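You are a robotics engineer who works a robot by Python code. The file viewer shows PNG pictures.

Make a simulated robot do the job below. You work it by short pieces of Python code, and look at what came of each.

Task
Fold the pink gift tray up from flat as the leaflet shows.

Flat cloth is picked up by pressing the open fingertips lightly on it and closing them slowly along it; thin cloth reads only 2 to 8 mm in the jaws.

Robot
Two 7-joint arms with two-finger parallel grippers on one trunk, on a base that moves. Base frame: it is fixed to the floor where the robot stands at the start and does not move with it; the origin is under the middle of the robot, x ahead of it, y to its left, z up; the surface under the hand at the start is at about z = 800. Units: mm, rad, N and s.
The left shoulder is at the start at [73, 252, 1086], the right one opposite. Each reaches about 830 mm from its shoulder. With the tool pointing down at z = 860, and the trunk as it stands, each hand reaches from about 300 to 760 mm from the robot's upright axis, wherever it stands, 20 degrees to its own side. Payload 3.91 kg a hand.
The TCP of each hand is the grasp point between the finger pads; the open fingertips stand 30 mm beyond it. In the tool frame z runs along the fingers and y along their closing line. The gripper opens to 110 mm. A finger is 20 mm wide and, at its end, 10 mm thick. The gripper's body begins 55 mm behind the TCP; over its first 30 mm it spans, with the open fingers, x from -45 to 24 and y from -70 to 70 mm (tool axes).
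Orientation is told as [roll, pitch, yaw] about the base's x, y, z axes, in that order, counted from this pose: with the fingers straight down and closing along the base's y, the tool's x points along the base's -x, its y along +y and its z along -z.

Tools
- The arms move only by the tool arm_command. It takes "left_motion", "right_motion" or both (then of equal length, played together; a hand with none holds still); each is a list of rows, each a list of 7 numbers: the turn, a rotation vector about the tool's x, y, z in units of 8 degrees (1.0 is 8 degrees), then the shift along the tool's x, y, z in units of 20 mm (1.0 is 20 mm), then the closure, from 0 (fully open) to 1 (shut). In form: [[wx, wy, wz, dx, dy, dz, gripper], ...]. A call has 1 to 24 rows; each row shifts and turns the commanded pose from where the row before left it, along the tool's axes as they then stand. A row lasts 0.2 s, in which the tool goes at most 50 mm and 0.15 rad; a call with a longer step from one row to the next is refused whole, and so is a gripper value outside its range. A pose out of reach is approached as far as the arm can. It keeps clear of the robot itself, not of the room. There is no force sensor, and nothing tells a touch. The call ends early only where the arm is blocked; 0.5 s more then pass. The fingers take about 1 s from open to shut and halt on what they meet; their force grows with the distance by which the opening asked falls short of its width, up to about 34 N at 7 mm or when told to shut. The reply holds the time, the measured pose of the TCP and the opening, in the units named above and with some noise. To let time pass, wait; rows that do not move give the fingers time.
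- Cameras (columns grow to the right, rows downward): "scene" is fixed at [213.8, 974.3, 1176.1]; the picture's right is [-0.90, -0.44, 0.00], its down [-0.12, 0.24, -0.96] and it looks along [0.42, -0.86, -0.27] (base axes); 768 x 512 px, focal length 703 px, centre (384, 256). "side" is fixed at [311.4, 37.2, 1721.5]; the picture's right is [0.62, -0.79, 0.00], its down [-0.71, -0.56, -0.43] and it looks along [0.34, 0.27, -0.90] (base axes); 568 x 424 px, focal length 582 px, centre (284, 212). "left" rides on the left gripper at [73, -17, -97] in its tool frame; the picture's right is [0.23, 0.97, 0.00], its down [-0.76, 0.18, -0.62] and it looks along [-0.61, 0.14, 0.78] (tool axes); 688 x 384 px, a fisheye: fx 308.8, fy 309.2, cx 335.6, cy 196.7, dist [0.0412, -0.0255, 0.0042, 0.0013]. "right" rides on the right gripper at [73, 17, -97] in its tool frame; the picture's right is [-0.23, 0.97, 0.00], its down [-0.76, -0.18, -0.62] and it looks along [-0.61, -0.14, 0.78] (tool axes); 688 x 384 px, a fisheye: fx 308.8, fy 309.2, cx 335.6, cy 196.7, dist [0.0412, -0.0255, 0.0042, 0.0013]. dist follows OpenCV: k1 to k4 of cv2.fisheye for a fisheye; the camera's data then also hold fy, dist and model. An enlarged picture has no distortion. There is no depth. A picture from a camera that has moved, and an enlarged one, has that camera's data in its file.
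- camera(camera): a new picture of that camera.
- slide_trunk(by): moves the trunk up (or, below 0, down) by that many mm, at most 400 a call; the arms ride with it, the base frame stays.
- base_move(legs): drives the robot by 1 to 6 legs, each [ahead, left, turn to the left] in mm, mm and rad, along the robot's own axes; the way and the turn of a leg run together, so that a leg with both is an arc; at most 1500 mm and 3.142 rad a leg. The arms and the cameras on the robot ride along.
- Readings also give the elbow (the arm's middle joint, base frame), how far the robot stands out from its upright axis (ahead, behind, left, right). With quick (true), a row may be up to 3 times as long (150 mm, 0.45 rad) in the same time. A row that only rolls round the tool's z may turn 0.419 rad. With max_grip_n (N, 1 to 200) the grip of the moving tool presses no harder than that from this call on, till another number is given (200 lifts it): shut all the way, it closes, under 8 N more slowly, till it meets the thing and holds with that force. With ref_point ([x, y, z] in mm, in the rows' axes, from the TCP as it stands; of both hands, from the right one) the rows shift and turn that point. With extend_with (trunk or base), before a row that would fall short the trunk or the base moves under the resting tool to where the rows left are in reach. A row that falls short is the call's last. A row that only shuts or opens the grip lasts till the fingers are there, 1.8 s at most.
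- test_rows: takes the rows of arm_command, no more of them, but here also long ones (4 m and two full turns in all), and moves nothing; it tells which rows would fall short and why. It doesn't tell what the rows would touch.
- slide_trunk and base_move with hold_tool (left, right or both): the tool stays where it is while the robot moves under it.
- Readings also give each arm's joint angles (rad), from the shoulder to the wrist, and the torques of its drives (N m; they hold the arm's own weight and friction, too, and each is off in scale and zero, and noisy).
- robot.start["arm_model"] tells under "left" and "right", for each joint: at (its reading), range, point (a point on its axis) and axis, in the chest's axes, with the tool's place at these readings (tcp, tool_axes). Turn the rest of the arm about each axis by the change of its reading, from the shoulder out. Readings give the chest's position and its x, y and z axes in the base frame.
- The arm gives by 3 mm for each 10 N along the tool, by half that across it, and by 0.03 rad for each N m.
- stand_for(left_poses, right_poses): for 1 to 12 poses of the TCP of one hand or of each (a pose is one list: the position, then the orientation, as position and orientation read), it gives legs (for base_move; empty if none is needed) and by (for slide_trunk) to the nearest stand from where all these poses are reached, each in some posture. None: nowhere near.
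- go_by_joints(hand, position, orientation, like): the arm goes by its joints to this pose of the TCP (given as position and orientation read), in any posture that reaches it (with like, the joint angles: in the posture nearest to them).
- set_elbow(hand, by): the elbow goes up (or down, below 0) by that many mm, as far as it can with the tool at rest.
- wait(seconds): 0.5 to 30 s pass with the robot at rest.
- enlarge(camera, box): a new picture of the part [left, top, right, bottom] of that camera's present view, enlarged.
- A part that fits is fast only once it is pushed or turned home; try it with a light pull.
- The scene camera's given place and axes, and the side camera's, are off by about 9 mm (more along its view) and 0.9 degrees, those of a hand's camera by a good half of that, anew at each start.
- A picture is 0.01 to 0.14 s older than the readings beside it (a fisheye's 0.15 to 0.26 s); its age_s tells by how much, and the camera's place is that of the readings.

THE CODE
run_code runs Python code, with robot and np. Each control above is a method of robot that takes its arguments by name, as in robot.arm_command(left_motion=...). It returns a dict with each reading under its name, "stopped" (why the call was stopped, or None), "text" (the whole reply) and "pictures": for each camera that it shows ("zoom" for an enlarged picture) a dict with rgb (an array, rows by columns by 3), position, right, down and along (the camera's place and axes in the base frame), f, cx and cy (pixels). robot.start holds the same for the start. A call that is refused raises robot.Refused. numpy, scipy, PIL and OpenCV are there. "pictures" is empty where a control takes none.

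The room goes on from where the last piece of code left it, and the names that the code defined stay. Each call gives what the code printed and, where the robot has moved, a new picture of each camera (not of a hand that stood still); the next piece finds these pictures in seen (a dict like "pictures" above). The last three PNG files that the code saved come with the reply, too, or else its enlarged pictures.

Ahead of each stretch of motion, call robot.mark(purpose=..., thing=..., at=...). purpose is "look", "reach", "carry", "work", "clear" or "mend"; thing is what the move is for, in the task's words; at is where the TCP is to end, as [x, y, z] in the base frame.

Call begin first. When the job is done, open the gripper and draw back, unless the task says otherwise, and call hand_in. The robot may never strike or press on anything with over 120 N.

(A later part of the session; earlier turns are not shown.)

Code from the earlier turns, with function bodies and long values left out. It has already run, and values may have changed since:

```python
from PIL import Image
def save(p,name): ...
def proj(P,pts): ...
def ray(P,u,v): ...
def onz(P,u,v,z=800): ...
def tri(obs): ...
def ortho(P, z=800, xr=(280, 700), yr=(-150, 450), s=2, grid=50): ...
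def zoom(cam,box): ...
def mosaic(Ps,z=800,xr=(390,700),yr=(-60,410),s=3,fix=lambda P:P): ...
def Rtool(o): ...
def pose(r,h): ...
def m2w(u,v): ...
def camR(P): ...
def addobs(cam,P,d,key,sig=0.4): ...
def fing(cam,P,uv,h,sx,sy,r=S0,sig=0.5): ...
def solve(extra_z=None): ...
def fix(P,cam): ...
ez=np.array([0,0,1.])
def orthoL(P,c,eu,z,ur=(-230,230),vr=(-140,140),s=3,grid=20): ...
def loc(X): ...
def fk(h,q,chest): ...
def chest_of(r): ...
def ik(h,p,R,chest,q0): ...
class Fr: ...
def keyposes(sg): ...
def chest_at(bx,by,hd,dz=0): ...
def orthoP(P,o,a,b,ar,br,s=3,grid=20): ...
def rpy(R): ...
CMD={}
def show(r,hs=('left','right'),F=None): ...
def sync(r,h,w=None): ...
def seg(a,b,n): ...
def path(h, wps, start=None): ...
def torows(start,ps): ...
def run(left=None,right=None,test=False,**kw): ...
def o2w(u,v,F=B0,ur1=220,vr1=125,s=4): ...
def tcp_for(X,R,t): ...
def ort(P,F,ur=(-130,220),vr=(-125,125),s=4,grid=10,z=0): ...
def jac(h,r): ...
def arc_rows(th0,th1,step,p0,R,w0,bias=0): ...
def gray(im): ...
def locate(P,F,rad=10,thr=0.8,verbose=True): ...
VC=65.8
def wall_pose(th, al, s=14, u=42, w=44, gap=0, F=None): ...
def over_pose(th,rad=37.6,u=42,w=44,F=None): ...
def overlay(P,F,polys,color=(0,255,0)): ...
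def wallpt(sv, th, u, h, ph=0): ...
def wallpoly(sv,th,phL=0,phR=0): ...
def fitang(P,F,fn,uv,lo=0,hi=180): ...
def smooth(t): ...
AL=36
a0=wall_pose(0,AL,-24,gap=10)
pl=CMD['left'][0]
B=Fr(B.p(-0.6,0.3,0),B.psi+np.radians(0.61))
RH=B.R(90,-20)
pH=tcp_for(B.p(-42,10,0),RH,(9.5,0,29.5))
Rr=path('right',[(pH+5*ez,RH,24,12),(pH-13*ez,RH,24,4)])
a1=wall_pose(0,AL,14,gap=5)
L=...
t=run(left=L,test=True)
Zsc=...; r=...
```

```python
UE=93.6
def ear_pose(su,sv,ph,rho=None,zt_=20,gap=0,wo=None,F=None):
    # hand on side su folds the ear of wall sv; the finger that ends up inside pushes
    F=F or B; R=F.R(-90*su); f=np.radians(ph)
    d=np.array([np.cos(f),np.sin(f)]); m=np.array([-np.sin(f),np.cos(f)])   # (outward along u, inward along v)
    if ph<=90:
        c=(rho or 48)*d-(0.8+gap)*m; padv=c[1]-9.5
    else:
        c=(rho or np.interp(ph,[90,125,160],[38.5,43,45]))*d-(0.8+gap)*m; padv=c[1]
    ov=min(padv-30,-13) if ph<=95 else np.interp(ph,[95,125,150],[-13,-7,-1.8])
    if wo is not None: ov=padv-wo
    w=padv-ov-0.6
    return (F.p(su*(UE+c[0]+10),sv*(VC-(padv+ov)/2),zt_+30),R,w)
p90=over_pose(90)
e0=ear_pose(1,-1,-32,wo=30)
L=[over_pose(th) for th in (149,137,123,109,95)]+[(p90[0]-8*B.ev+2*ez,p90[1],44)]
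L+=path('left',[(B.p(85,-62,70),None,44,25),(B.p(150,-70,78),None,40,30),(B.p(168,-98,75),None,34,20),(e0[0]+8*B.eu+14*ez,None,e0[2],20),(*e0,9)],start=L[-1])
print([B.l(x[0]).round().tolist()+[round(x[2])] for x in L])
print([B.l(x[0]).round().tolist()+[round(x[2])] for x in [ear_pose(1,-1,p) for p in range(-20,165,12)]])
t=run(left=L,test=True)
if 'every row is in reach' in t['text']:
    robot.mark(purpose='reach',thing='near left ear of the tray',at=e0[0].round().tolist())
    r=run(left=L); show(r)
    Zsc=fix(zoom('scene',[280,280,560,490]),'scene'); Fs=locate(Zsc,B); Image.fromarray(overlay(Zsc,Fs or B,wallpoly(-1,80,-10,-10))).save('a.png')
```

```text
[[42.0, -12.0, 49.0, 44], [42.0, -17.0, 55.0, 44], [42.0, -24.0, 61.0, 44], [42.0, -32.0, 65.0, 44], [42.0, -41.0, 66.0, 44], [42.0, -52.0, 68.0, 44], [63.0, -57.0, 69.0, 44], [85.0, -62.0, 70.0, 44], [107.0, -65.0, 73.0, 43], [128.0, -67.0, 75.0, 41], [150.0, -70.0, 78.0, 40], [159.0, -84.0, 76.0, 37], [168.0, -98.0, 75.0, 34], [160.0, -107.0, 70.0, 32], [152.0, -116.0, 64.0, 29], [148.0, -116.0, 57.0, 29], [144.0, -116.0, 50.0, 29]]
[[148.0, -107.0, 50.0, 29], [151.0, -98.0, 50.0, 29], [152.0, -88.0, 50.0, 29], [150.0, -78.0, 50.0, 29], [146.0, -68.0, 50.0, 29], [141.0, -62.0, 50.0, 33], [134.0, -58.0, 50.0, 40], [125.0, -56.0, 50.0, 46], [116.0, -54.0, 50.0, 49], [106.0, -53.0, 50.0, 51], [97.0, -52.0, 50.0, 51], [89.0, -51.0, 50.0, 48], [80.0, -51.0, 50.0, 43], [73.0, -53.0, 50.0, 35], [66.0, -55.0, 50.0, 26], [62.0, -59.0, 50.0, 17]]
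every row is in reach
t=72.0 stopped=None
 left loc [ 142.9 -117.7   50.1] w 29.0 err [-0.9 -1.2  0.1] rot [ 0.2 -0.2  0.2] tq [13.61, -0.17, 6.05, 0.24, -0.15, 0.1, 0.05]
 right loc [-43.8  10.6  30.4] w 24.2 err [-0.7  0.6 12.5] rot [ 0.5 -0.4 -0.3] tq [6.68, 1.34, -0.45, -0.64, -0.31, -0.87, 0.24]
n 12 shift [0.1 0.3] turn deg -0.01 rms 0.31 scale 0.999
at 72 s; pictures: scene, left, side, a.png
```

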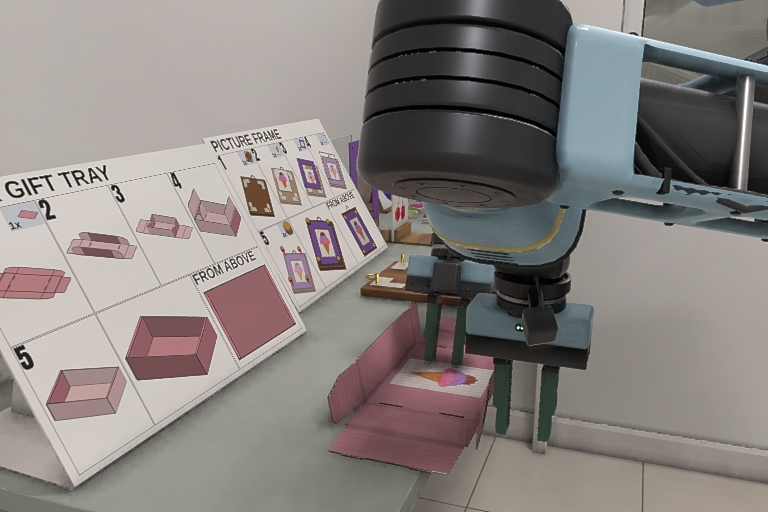

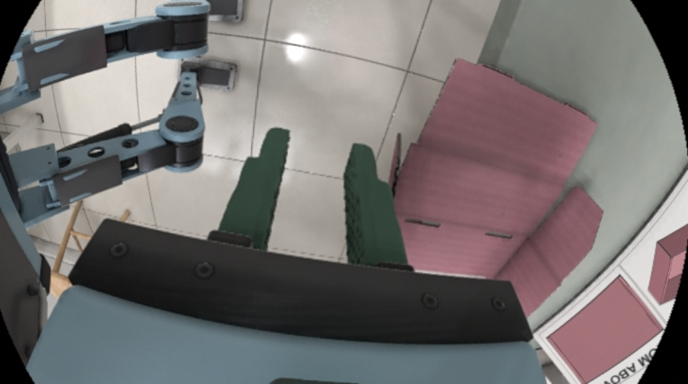

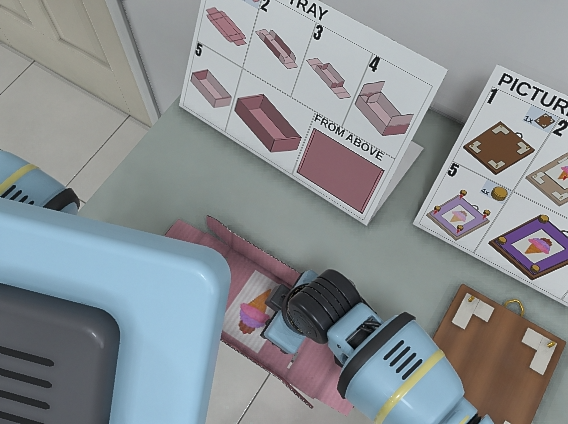

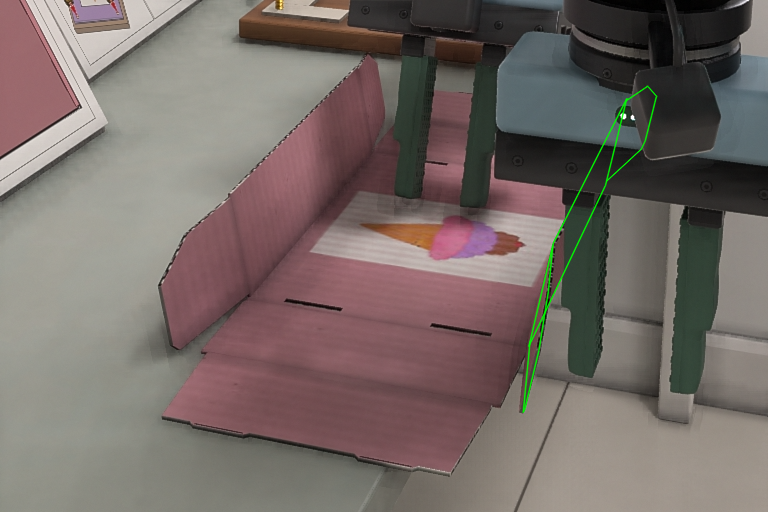

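```python
EARS=[(-18,29.4),(-4,29.4),(11,29.4),(26,29.4),(41,33.4),(56,41.4),(71,48),(86,52),(101,52),(114,48),(126,42),(137,36),(146,29),(154,22),(160,17.5)]
def ear_rows(su,sv,sched=EARS): return [ear_pose(su,sv,p,wo=w+0.6) for p,w in sched]
L=ear_rows(1,-1); L.append(L[-1])
robot.mark(purpose='work',thing='near left ear of the tray',at=L[-1][0].round().tolist())
t=run(left=L,test=True)
if 'every row is in reach' in t['text']:
    r=run(left=L[:8]); show(r)
    Zsc=fix(zoom('scene',[280,280,560,490]),'scene'); Image.fromarray(overlay(Zsc,B,wallpoly(-1,85,86,-10))).save('a.png')
```

```text
every row is in reach
t=74.2 stopped=None
 left loc [106.  -54.5  50.1] w 52.3 err [-1.7 -0.7  0.1] rot [0.2 0.2 0.1] tq [15.5, 0.1, 6.84, 0.21, -0.15, 0.2, 0.1]
 right loc [-43.7  10.7  30.4] w 24.2 err [-0.6  0.7 12.5] rot [ 0.5 -0.4 -0.3] tq [6.99, 1.19, -0.8, 0.43, -0.57, -0.8, 0.38]
at 74 s; pictures: scene, left, side, a.png
```

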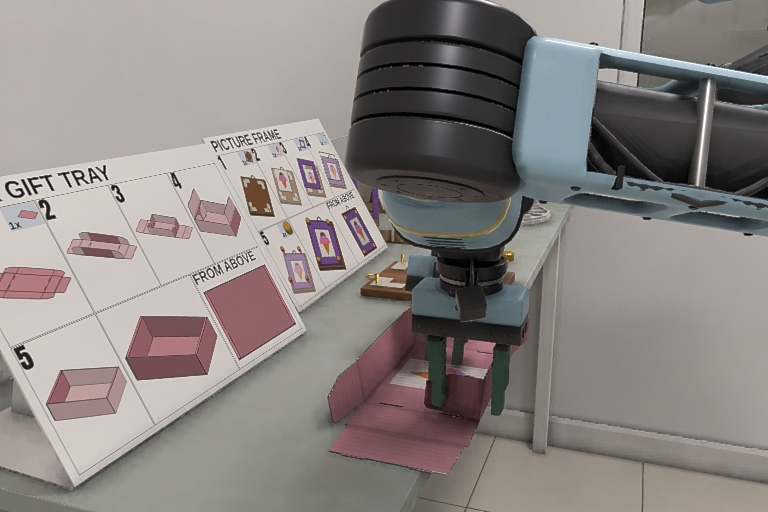

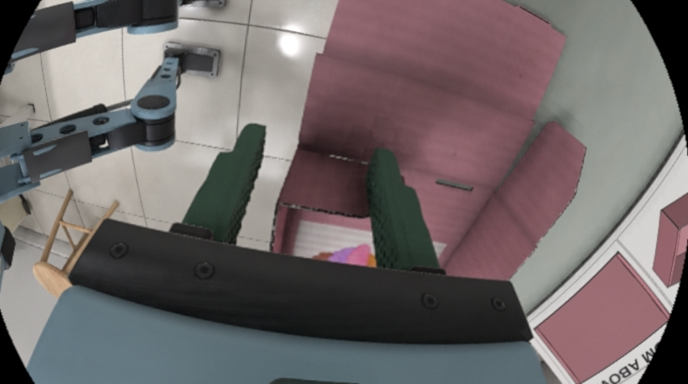

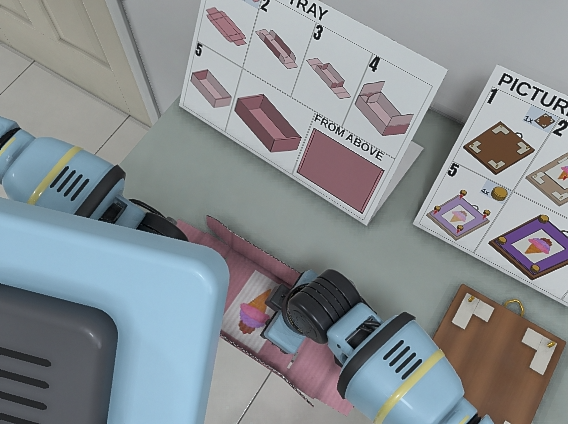

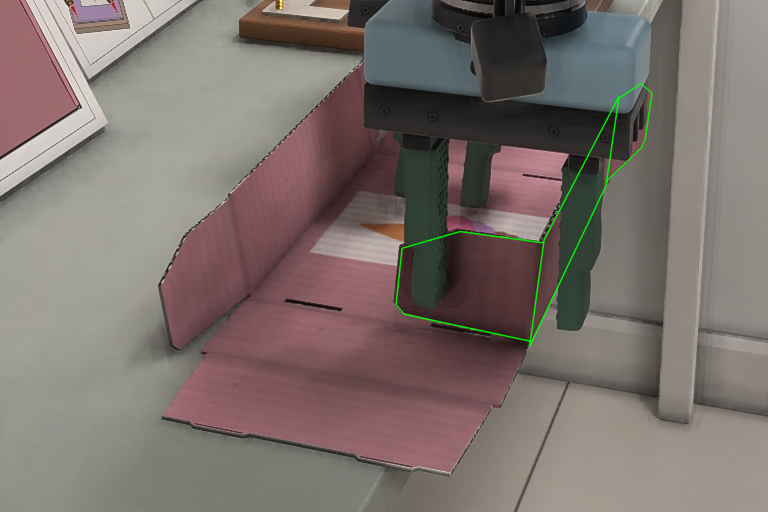

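```python
r=run(left=L[8:]); show(r)
Zsc=fix(zoom('scene',[280,280,560,490]),'scene'); Image.fromarray(overlay(Zsc,B,wallpoly(-1,90,160,-10))).save('a.png')
Zl=fix(zoom('left',[200,60,460,300]),'left'); Image.fromarray(overlay(Zl,B,wallpoly(-1,90,160,-10))).save('b.png')
```

```text
t=75.9 stopped=None
 left loc [ 61.2 -58.7  49.8] w 16.3 err [-0.4 -0.  -0.2] rot [-0.1 -0.2 -0. ] tq [15.68, 0.35, 7.33, -0.24, -0.17, 0.19, 0.11]
 right loc [-43.7  10.7  30.4] w 24.2 err [-0.6  0.7 12.5] rot [ 0.5 -0.4 -0.3] tq [6.95, 0.22, 0.17, 0.21, -0.51, -0.76, 0.32]
at 76 s; pictures: scene, left, side, a.png, b.png
```

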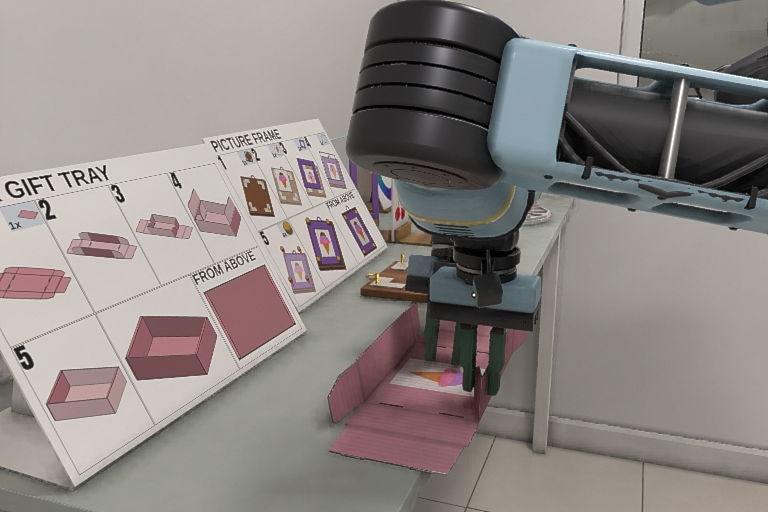

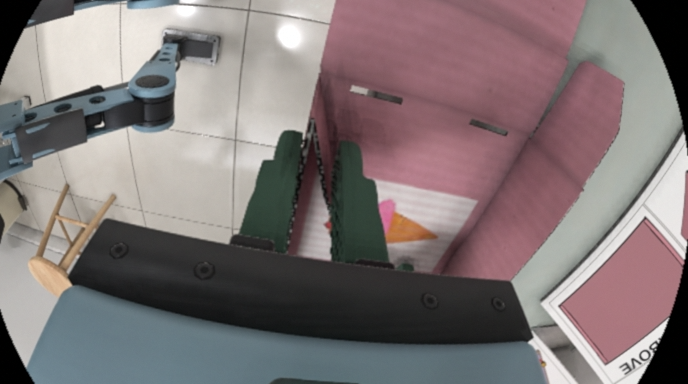

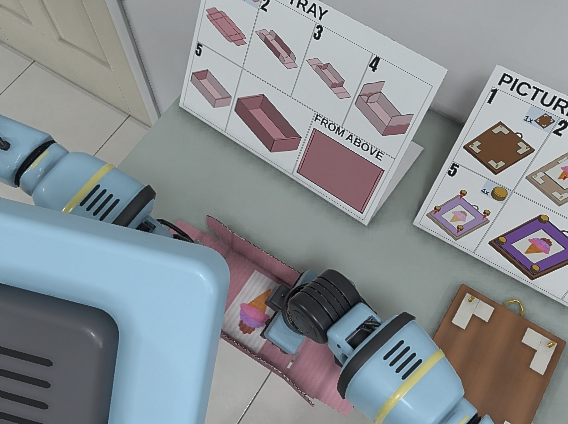

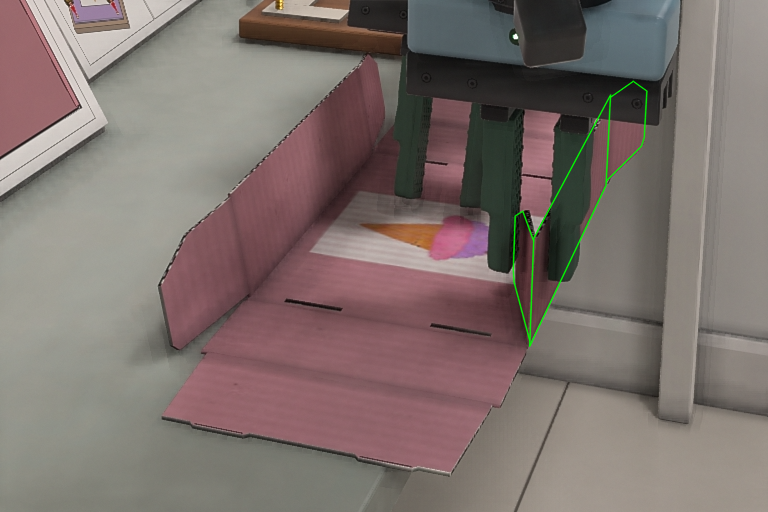

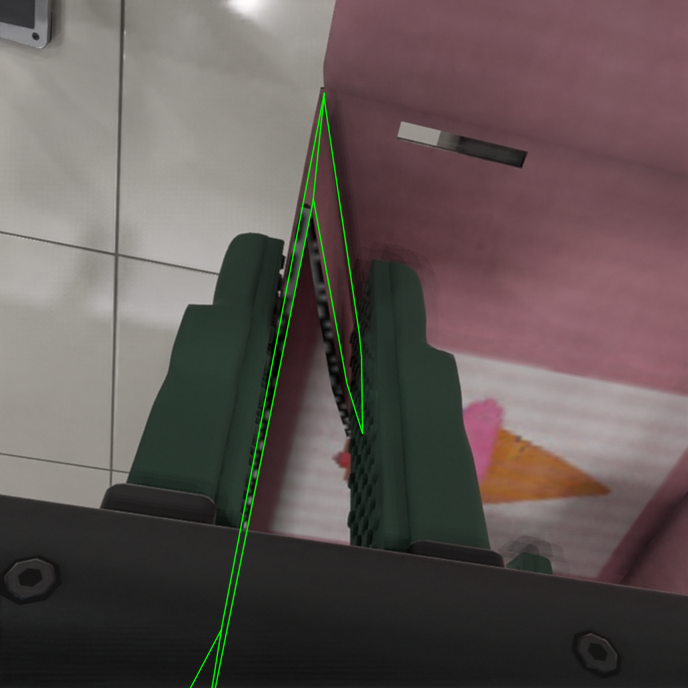

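```python
BACK=[(150,26),(135,38),(118,47),(100,52),(82,52)]
def to_ear(su,sv,start):
    e0=ear_pose(su,sv,-33,wo=30)
    return path('left',[(B.p(su*138,-sv*38,58),None,46,22),(B.p(su*165,sv*40,74),None,38,30),(B.p(su*168,sv*98,75),None,33.5,28),(e0[0]+su*8*B.eu+14*ez,None,e0[2],26),(*e0,9)],start=start)
L=ear_rows(1,-1,BACK); L+=to_ear(1,1,L[-1])
print([B.l(x[0]).round().tolist()+[round(x[2])] for x in L])
t=run(left=L,test=True)
if 'every row is in reach' in t['text']:
    robot.mark(purpose='reach',thing='far left ear of the tray',at=L[-1][0].round().tolist())
    r=run(left=L); show(r)
    Zsc=fix(zoom('scene',[280,280,560,490]),'scene'); Fs=locate(Zsc,B); Image.fromarray(overlay(Zsc,B,wallpoly(-1,80,90,-10))).save('a.png')
    Zl=fix(zoom('left',[60,40,400,300]),'left'); Image.fromarray(overlay(Zl,B,wallpoly(-1,80,90,-10))).save('b.png')
```

```text
[[66.0, -56.0, 50.0, 26], [73.0, -54.0, 50.0, 38], [85.0, -52.0, 50.0, 47], [97.0, -53.0, 50.0, 52], [111.0, -54.0, 50.0, 52], [125.0, -46.0, 54.0, 49], [138.0, -38.0, 58.0, 46], [147.0, -12.0, 63.0, 43], [156.0, 14.0, 69.0, 41], [165.0, 40.0, 74.0, 38], [166.0, 59.0, 74.0, 36], [167.0, 79.0, 75.0, 35], [168.0, 98.0, 75.0, 34], [160.0, 108.0, 70.0, 31], [151.0, 117.0, 64.0, 29], [147.0, 117.0, 57.0, 29], [143.0, 117.0, 50.0, 29]]
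every row is in reach
t=79.9 stopped=None
 left loc [144.4 115.4  51.3] w 29.5 err [ 1.  -1.7  1.3] rot [ 0.1 -0.2  0.2] tq [20.52, 0.53, 7.31, -0.89, -0.09, 0.07, 0.11]
 right loc [-43.6  10.8  30.4] w 24.2 err [-0.5  0.8 12.5] rot [ 0.5 -0.4 -0.3] tq [6.57, 1.61, -0.87, -0.44, -0.68, -0.95, 0.26]
n 10 shift [0.3 0.2] turn deg -0.02 rms 0.2 scale 1.0
at 80 s; pictures: scene, left, side, a.png, b.png
```

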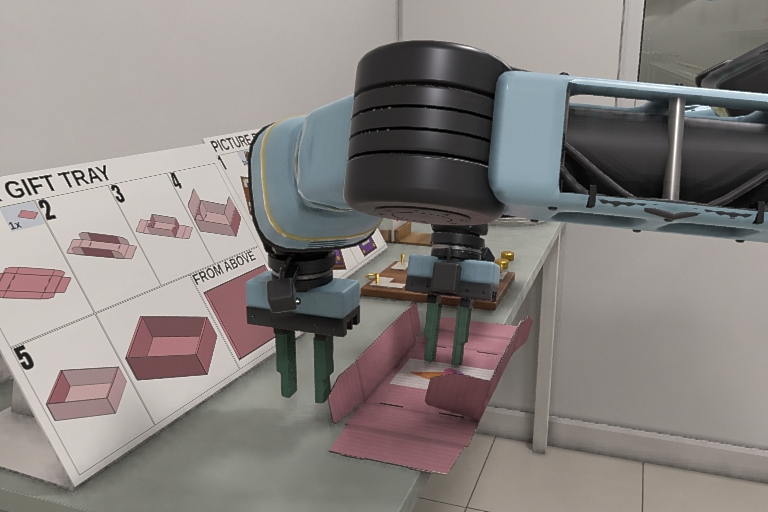

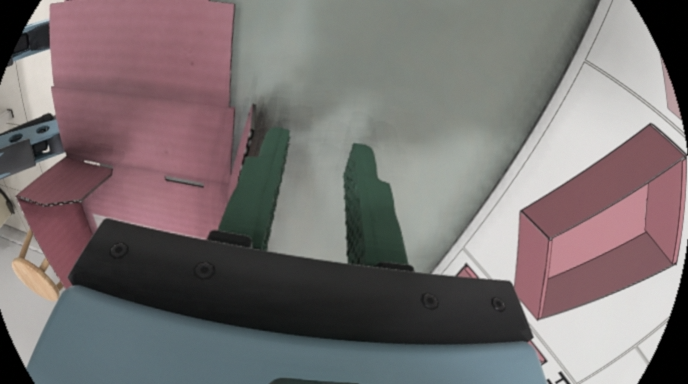

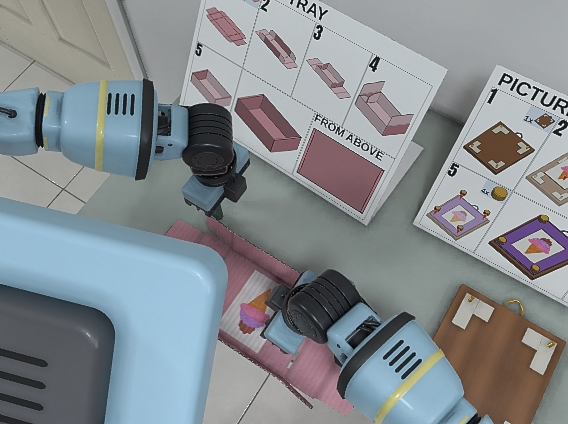

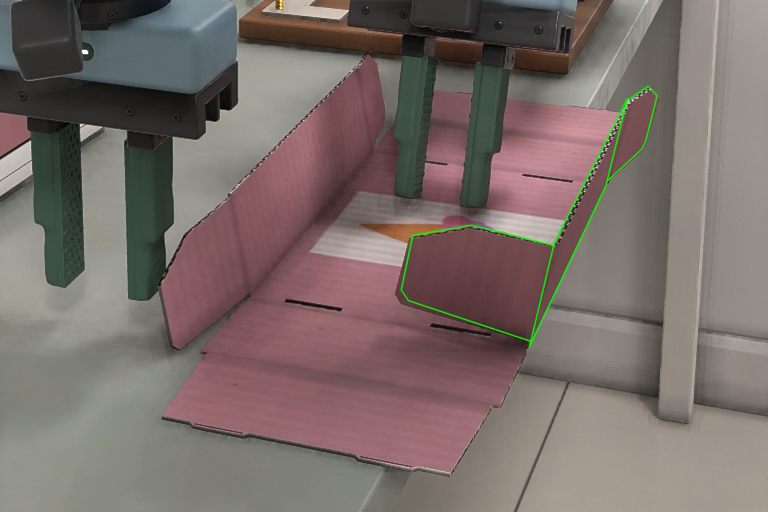

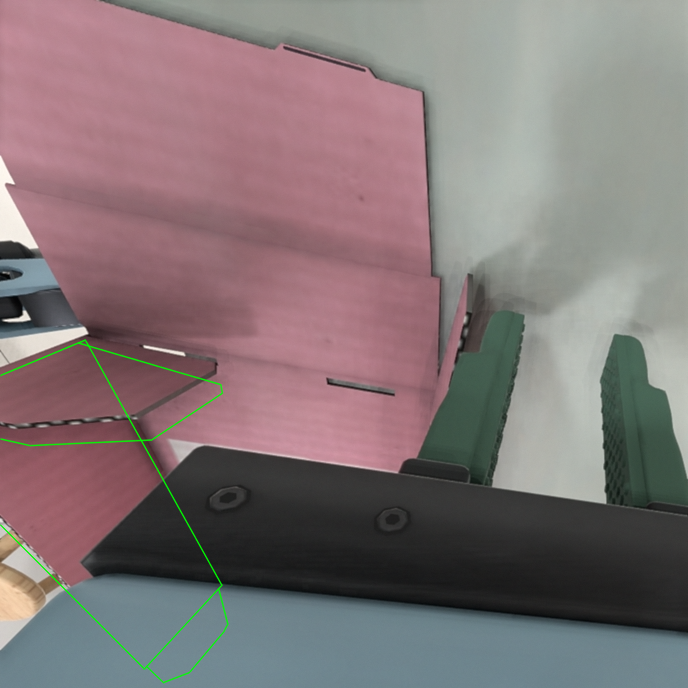

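```python
EARS=[(-18,29.4),(-4,29.4),(11,29.4),(26,29.4),(41,33.4),(56,41.4),(71,48),(86,52),(101,52),(114,48),(126,42),(137,36),(146,29),(154,22),(161,16.5),(166,12.8)]
BACK=[(153,23),(137,36),(119,47),(101,52),(80,52)]
L=ear_rows(1,1); L.append(L[-1])
RHL=B.R(-90,20); pHL=tcp_for(B.p(42,8,0),RHL,(9.5,0,29.5))
L2=ear_rows(1,1,BACK); L2+=path('left',[(B.p(116,50,92),None,44,22),(B.p(85,25,104),B.R(-90,10),30,24),(pHL+55*ez,RHL,24,24),(pHL+5*ez,RHL,24,13),(pHL-13*ez,RHL,24,5)],start=L2[-1])
print(len(L2),[B.l(x[0]).round().tolist()+[round(x[2])] for x in L2])
t=run(left=L,test=True)
if 'every row is in reach' in t['text']:
    robot.mark(purpose='work',thing='far left ear of the tray',at=L[-1][0].round().tolist())
    r=run(left=L); show(r)
    Zsc=fix(zoom('scene',[280,280,560,490]),'scene'); Image.fromarray(overlay(Zsc,B,wallpoly(1,90,166,-10))).save('a.png')
    t=run(left=L2,test=True)
    if 'every row is in reach' in t['text']:
        robot.mark(purpose='reach',thing='pink gift tray floor',at=pHL.round().tolist())
        r=run(left=L2); show(r)
        Zsc=fix(zoom('scene',[280,280,560,490]),'scene'); Image.fromarray(overlay(Zsc,B,wallpoly(-1,80,83,-10)+wallpoly(1,80,88,-13))).save('b.png')
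```

```text
20 [[64.0, 57.0, 50.0, 23], [72.0, 54.0, 50.0, 36], [84.0, 52.0, 50.0, 47], [97.0, 53.0, 50.0, 52], [113.0, 54.0, 50.0, 52], [114.0, 52.0, 71.0, 48], [116.0, 50.0, 92.0, 44], [101.0, 38.0, 98.0, 37], [85.0, 25.0, 104.0, 30], [71.0, 19.0, 98.0, 28], [57.0, 14.0, 92.0, 26], [43.0, 8.0, 86.0, 24], [43.0, 8.0, 73.0, 24], [43.0, 8.0, 61.0, 24], [43.0, 8.0, 48.0, 24], [43.0, 8.0, 36.0, 24], [43.0, 8.0, 31.0, 24], [43.0, 8.0, 27.0, 24], [43.0, 8.0, 22.0, 24], [43.0, 8.0, 18.0, 24]]
every row is in reach
t=83.5 stopped=None
 left loc [61.6 58.7 50.8] w 15.7 err [ 0.1 -0.   0.8] rot [ 0.  -0.2 -0. ] tq [18.12, -0.03, 7.6, -0.24, 0.26, 0.17, 0.08]
 right loc [-43.6  10.7  30.4] w 24.2 err [-0.5  0.7 12.5] rot [ 0.4 -0.4 -0.1] tq [7.18, 1.76, -0.13, 0.27, -0.65, -0.85, 0.29]
every row is in reach
t=87.7 stopped=None
 left loc [43.1  7.6 31.7] w 23.5 err [-0.1 -0.4 13.8] rot [-0.4 -0.4  0. ] tq [6.34, -0.86, -1.52, -0.89, -0.92, -0.41, -0.03]
 right loc [-43.6  10.5  30.4] w 24.2 err [-0.5  0.5 12.5] rot [ 0.4 -0.6 -0.2] tq [6.4, 0.51, -1.0, 0.35, -0.17, -0.98, 0.31]
at 88 s; pictures: scene, left, side, a.png, b.png
```

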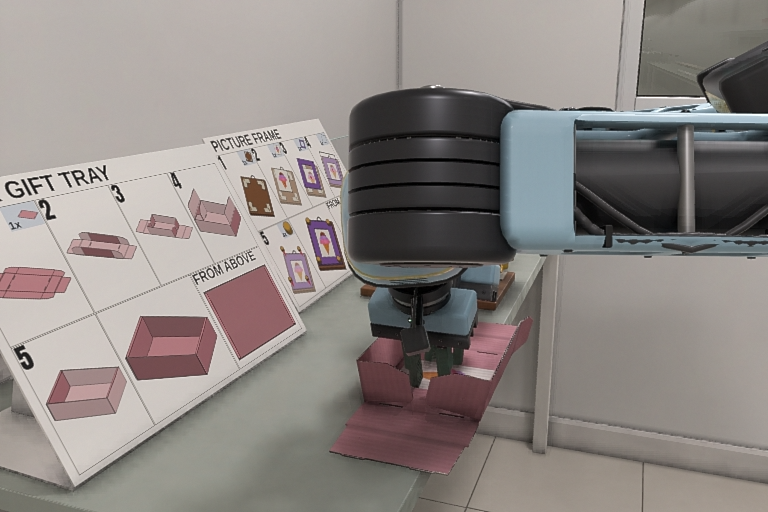

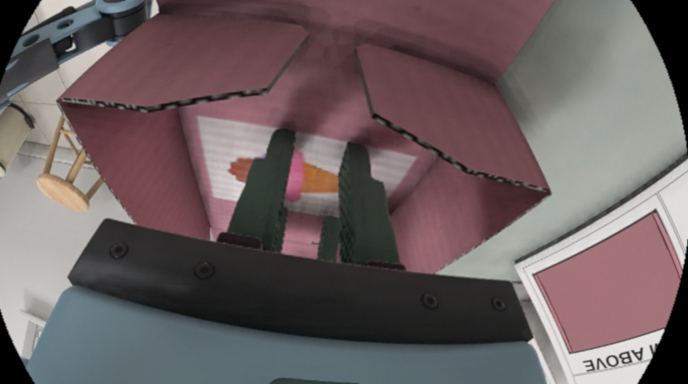

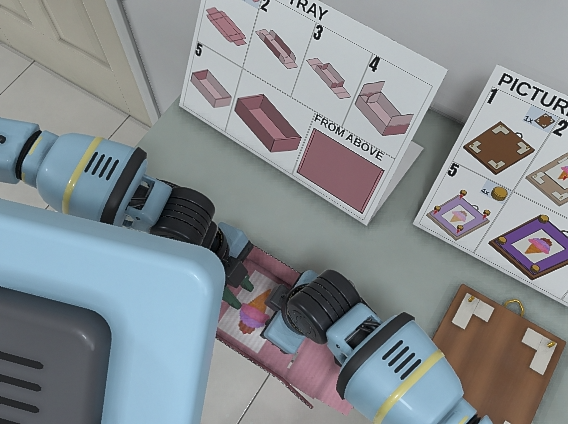

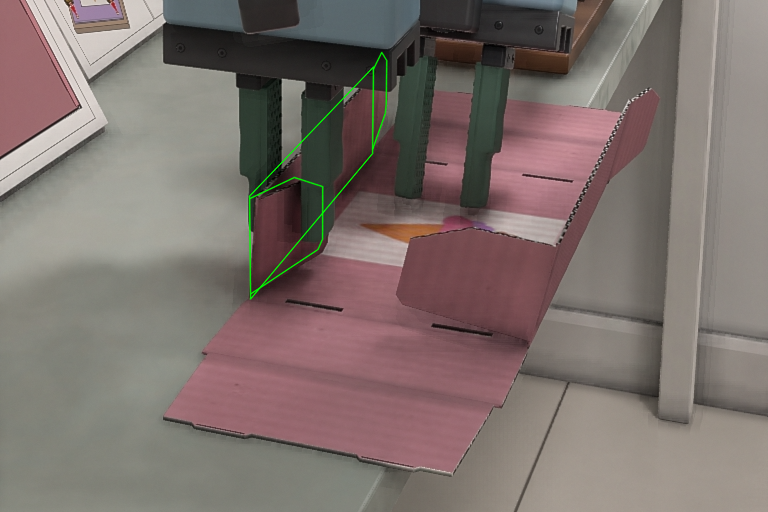

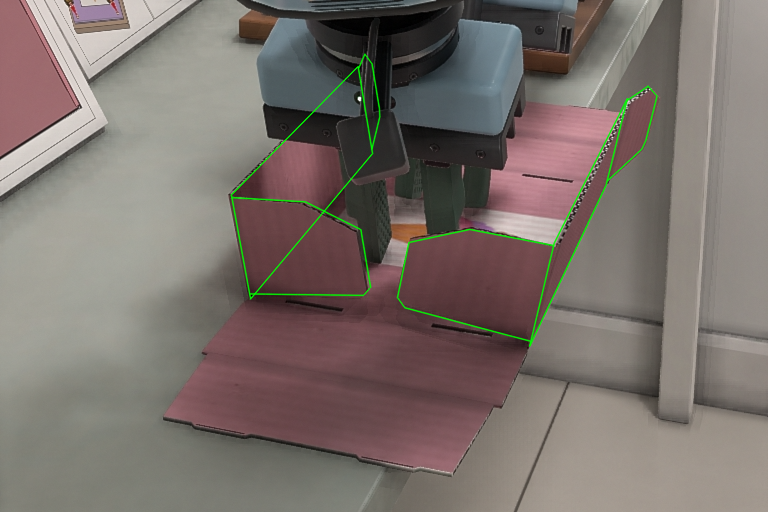

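```python
e0=ear_pose(-1,1,-34,wo=30)
Rr=path('right',[(B.p(-44,10,42),None,24,12),(B.p(-56,22,98),B.R(90,-12),24,26),(e0[0]-8*B.eu+45*ez,B.R(90),e0[2],28),(e0[0]-4*B.eu+14*ez,None,e0[2],16),(*e0,8)])
print([B.l(x[0]).round().tolist()+[round(x[2])] for x in Rr])
t=run(right=Rr,test=True)
if 'every row is in reach' in t['text']:
    robot.mark(purpose='reach',thing='far right ear of the tray',at=e0[0].round().tolist())
    r=run(right=Rr); show(r)
    Zr=fix(zoom('right',[280,20,640,280]),'right'); Image.fromarray(overlay(Zr,B,wallpoly(1,80,88,-13)+wallpoly(-1,80,83,-10))).save('a.png')
```

```text
[[-43.0, 10.0, 26.0, 24], [-44.0, 10.0, 34.0, 24], [-44.0, 10.0, 42.0, 24], [-48.0, 14.0, 61.0, 24], [-52.0, 18.0, 79.0, 24], [-56.0, 22.0, 98.0, 24], [-75.0, 41.0, 97.0, 25], [-94.0, 60.0, 97.0, 26], [-113.0, 79.0, 96.0, 27], [-132.0, 99.0, 96.0, 28], [-151.0, 118.0, 95.0, 29], [-149.0, 118.0, 80.0, 29], [-147.0, 118.0, 64.0, 29], [-145.0, 118.0, 57.0, 29], [-143.0, 118.0, 50.0, 29]]
every row is in reach
t=91.9 stopped=None
 left loc [43.   7.8 31.6] w 23.5 err [-0.2 -0.2 13.7] rot [-0.6 -0.3  0.1] tq [7.44, -0.9, -1.56, -1.39, -1.13, -0.41, 0.01]
 right loc [-144.   120.6   51.5] w 29.2 err [-1.   2.8  1.5] rot [ 0.3 -0.1 -0. ] tq [18.32, 1.49, 8.1, -0.47, -0.06, -0.09, 0.38]
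at 92 s; pictures: scene, right, side, a.png
```

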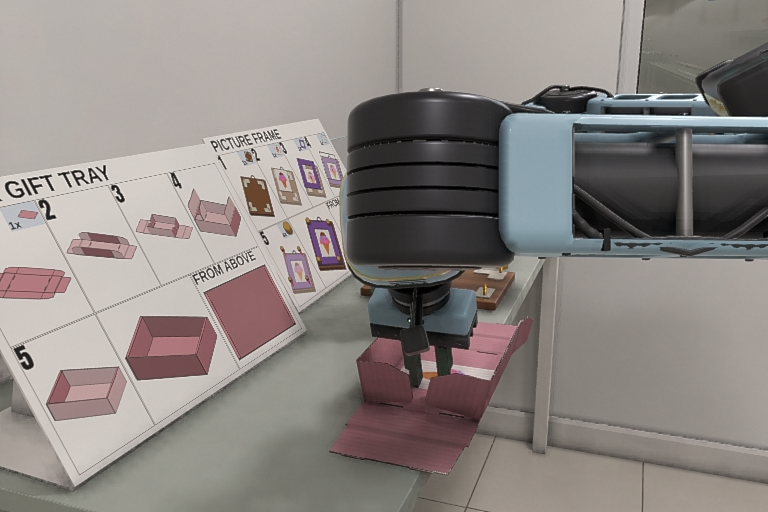

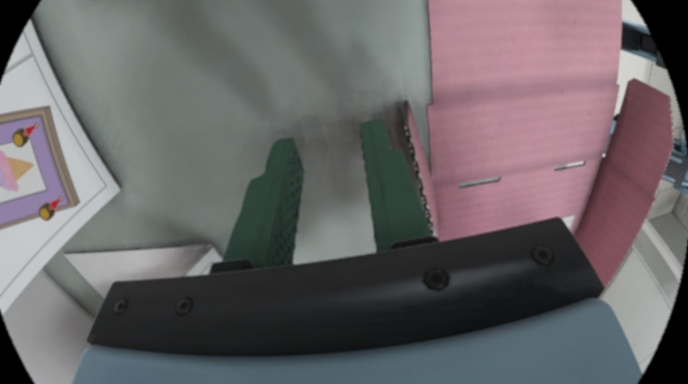

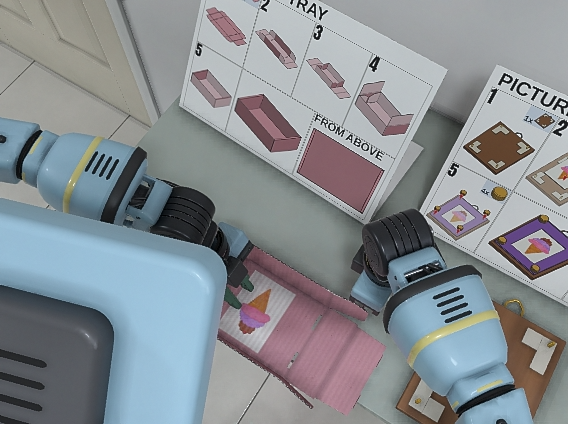

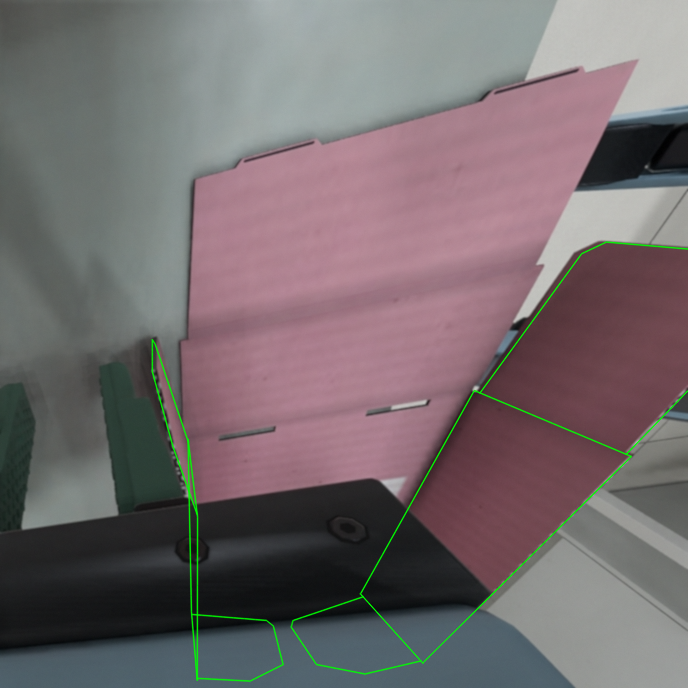

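```python
EARS=[(-18,29.4),(-4,29.4),(11,29.4),(26,29.4),(41,33.4),(56,41.4),(71,48),(86,52),(101,52),(114,48),(126,42),(137,36),(147,28),(156,21),(164,14.3)]
Rr=ear_rows(-1,1); Rr.append(Rr[-1])
t=run(right=Rr,test=True)
if 'every row is in reach' in t['text']:
    robot.mark(purpose='work',thing='far right ear of the tray',at=Rr[-1][0].round().tolist())
    r=run(right=Rr); show(r)
    Zr=fix(zoom('right',[200,20,560,280]),'right'); Image.fromarray(overlay(Zr,B,wallpoly(1,90,88,164))).save('a.png')
    Rr=ear_rows(-1,1,BACK); Rr+=to_ear(-1,-1,Rr[-1])
    t=run(right=Rr,test=True)
    if 'every row is in reach' in t['text']:
        robot.mark(purpose='reach',thing='near right ear of the tray',at=Rr[-1][0].round().tolist())
        r=run(right=Rr); show(r)
        Zr=fix(zoom('right',[20,20,400,300]),'right'); Image.fromarray(overlay(Zr,B,wallpoly(1,80,88,86)+wallpoly(-1,80,83,-10))).save('b.png')
```

```text
every row is in reach
t=95.8 stopped=None
 left loc [42.9  7.8 31.6] w 23.5 err [-0.3 -0.2 13.7] rot [-0.5 -0.3 -0.2] tq [6.98, -0.01, -2.07, -1.56, -1.08, -0.78, 0.02]
 right loc [-62.2  59.8  50.8] w 17.9 err [-0.6  1.1  0.8] rot [-0.1 -0.2 -0.1] tq [17.35, 0.29, 8.02, 0.64, 0.29, -0.13, 0.27]
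every row is in reach
t=99.7 stopped=None
 left loc [42.9  7.9 31.6] w 23.5 err [-0.3 -0.1 13.7] rot [-0.7 -0.3 -0.2] tq [7.09, -0.21, -2.26, -1.26, -1.09, -0.91, 0.06]
 right loc [-144.1 -116.5   50.6] w 28.8 err [-0.7  0.6  0.6] rot [ 0.1 -0.2  0.2] tq [12.05, 1.46, 7.16, 0.58, -0.09, -0.15, 0.27]
at 100 s; pictures: scene, right, side, a.png, b.png
```

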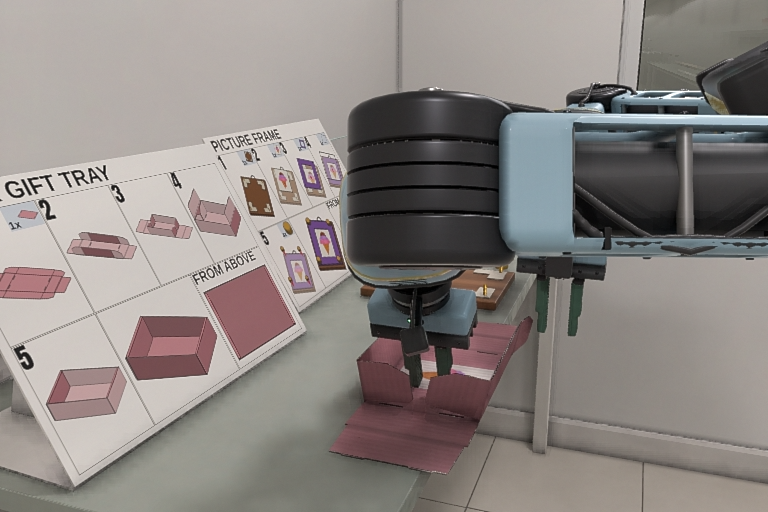

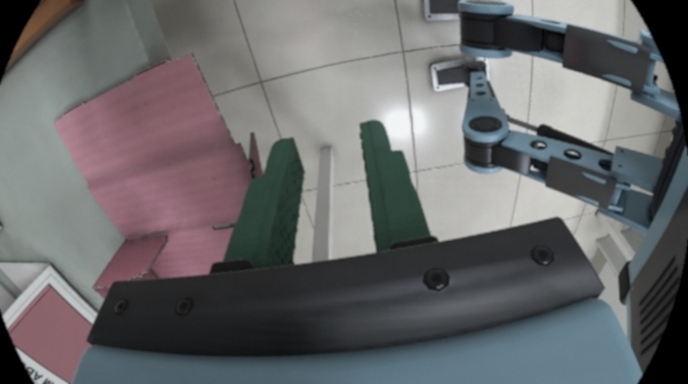

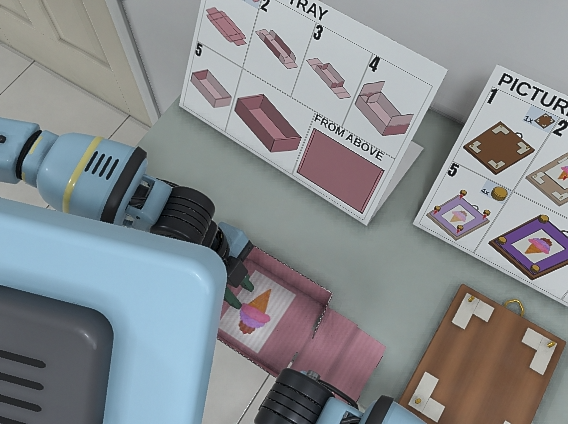

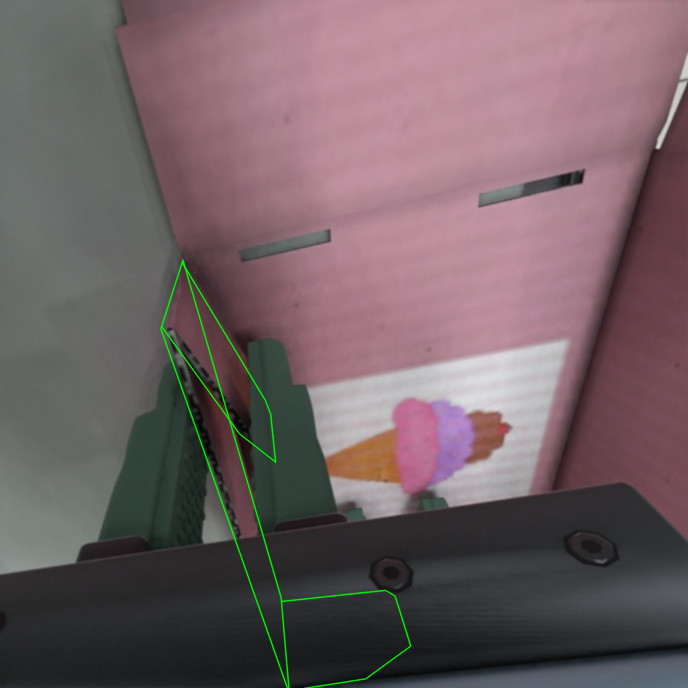

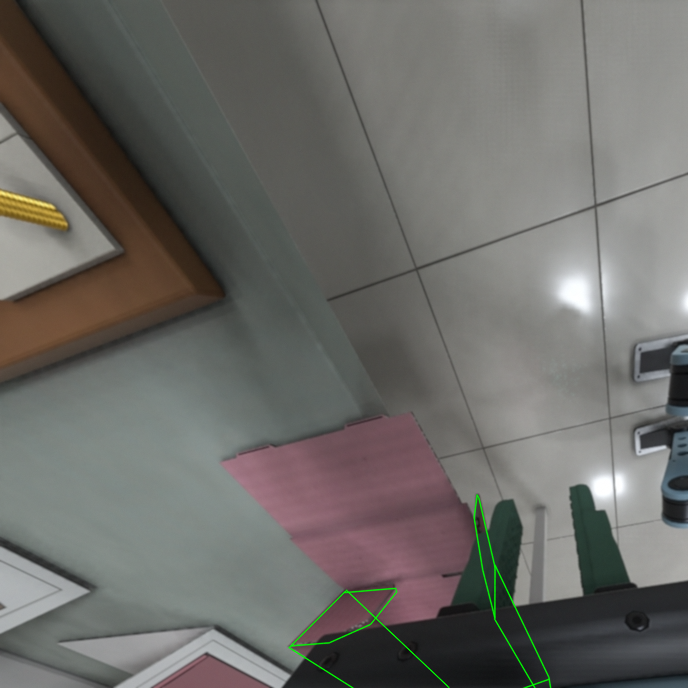

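```python
Rr=ear_rows(-1,-1); Rr.append(Rr[-1])
t=run(right=Rr,test=True)
if 'every row is in reach' in t['text']:
    robot.mark(purpose='work',thing='near right ear of the tray',at=Rr[-1][0].round().tolist())
    r=run(right=Rr); show(r)
    Rr=ear_rows(-1,-1,BACK)+[(B.p(-128,-56,52),B.R(90),52)]
    robot.mark(purpose='clear',thing='near right ear of the tray',at=Rr[-1][0].round().tolist())
    r=run(right=Rr); show(r)
    Zr=fix(zoom('right',[100,0,500,300]),'right'); Image.fromarray(overlay(Zr,B,wallpoly(1,80,88,86)+wallpoly(-1,80,83,86))).save('a.png')
    Zsi=fix(zoom('side',[215,240,415,424]),'side'); Image.fromarray(overlay(Zsi,B,wallpoly(1,80,88,86)+wallpoly(-1,80,83,86))).save('b.png')
    Image.fromarray(ort(fix(zoom('right',[60,0,480,300]),'right'),B,(-240,-80),(-90,90),5)).save('c.png')
```

```text
every row is in reach
t=103.0 stopped=None
 left loc [42.9  8.  31.6] w 23.5 err [-0.3 -0.  13.7] rot [-0.7 -0.3 -0.2] tq [7.16, -0.26, -2.24, -1.25, -1.09, -0.9, 0.07]
 right loc [-61.9 -58.5  49.4] w 17.0 err [-0.3  0.2 -0.6] rot [-0.1 -0.2  0.1] tq [15.19, 0.96, 8.58, 0.45, -0.03, 0.01, 0.43]
t=104.7 stopped=None
 left loc [42.8  8.1 31.6] w 23.5 err [-0.3  0.1 13.7] rot [-0.7 -0.3 -0.2] tq [6.89, -0.51, -2.0, -1.5, -1.06, -0.93, 0.04]
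 right loc [-127.9  -55.8   52.1] w 52.4 err [0.1 0.2 0.1] rot [ 0.1 -0.2  0.1] tq [14.51, 0.95, 7.64, 0.71, 0.08, -0.15, 0.35]
at 105 s; pictures: scene, right, side, a.png, b.png, c.png
```

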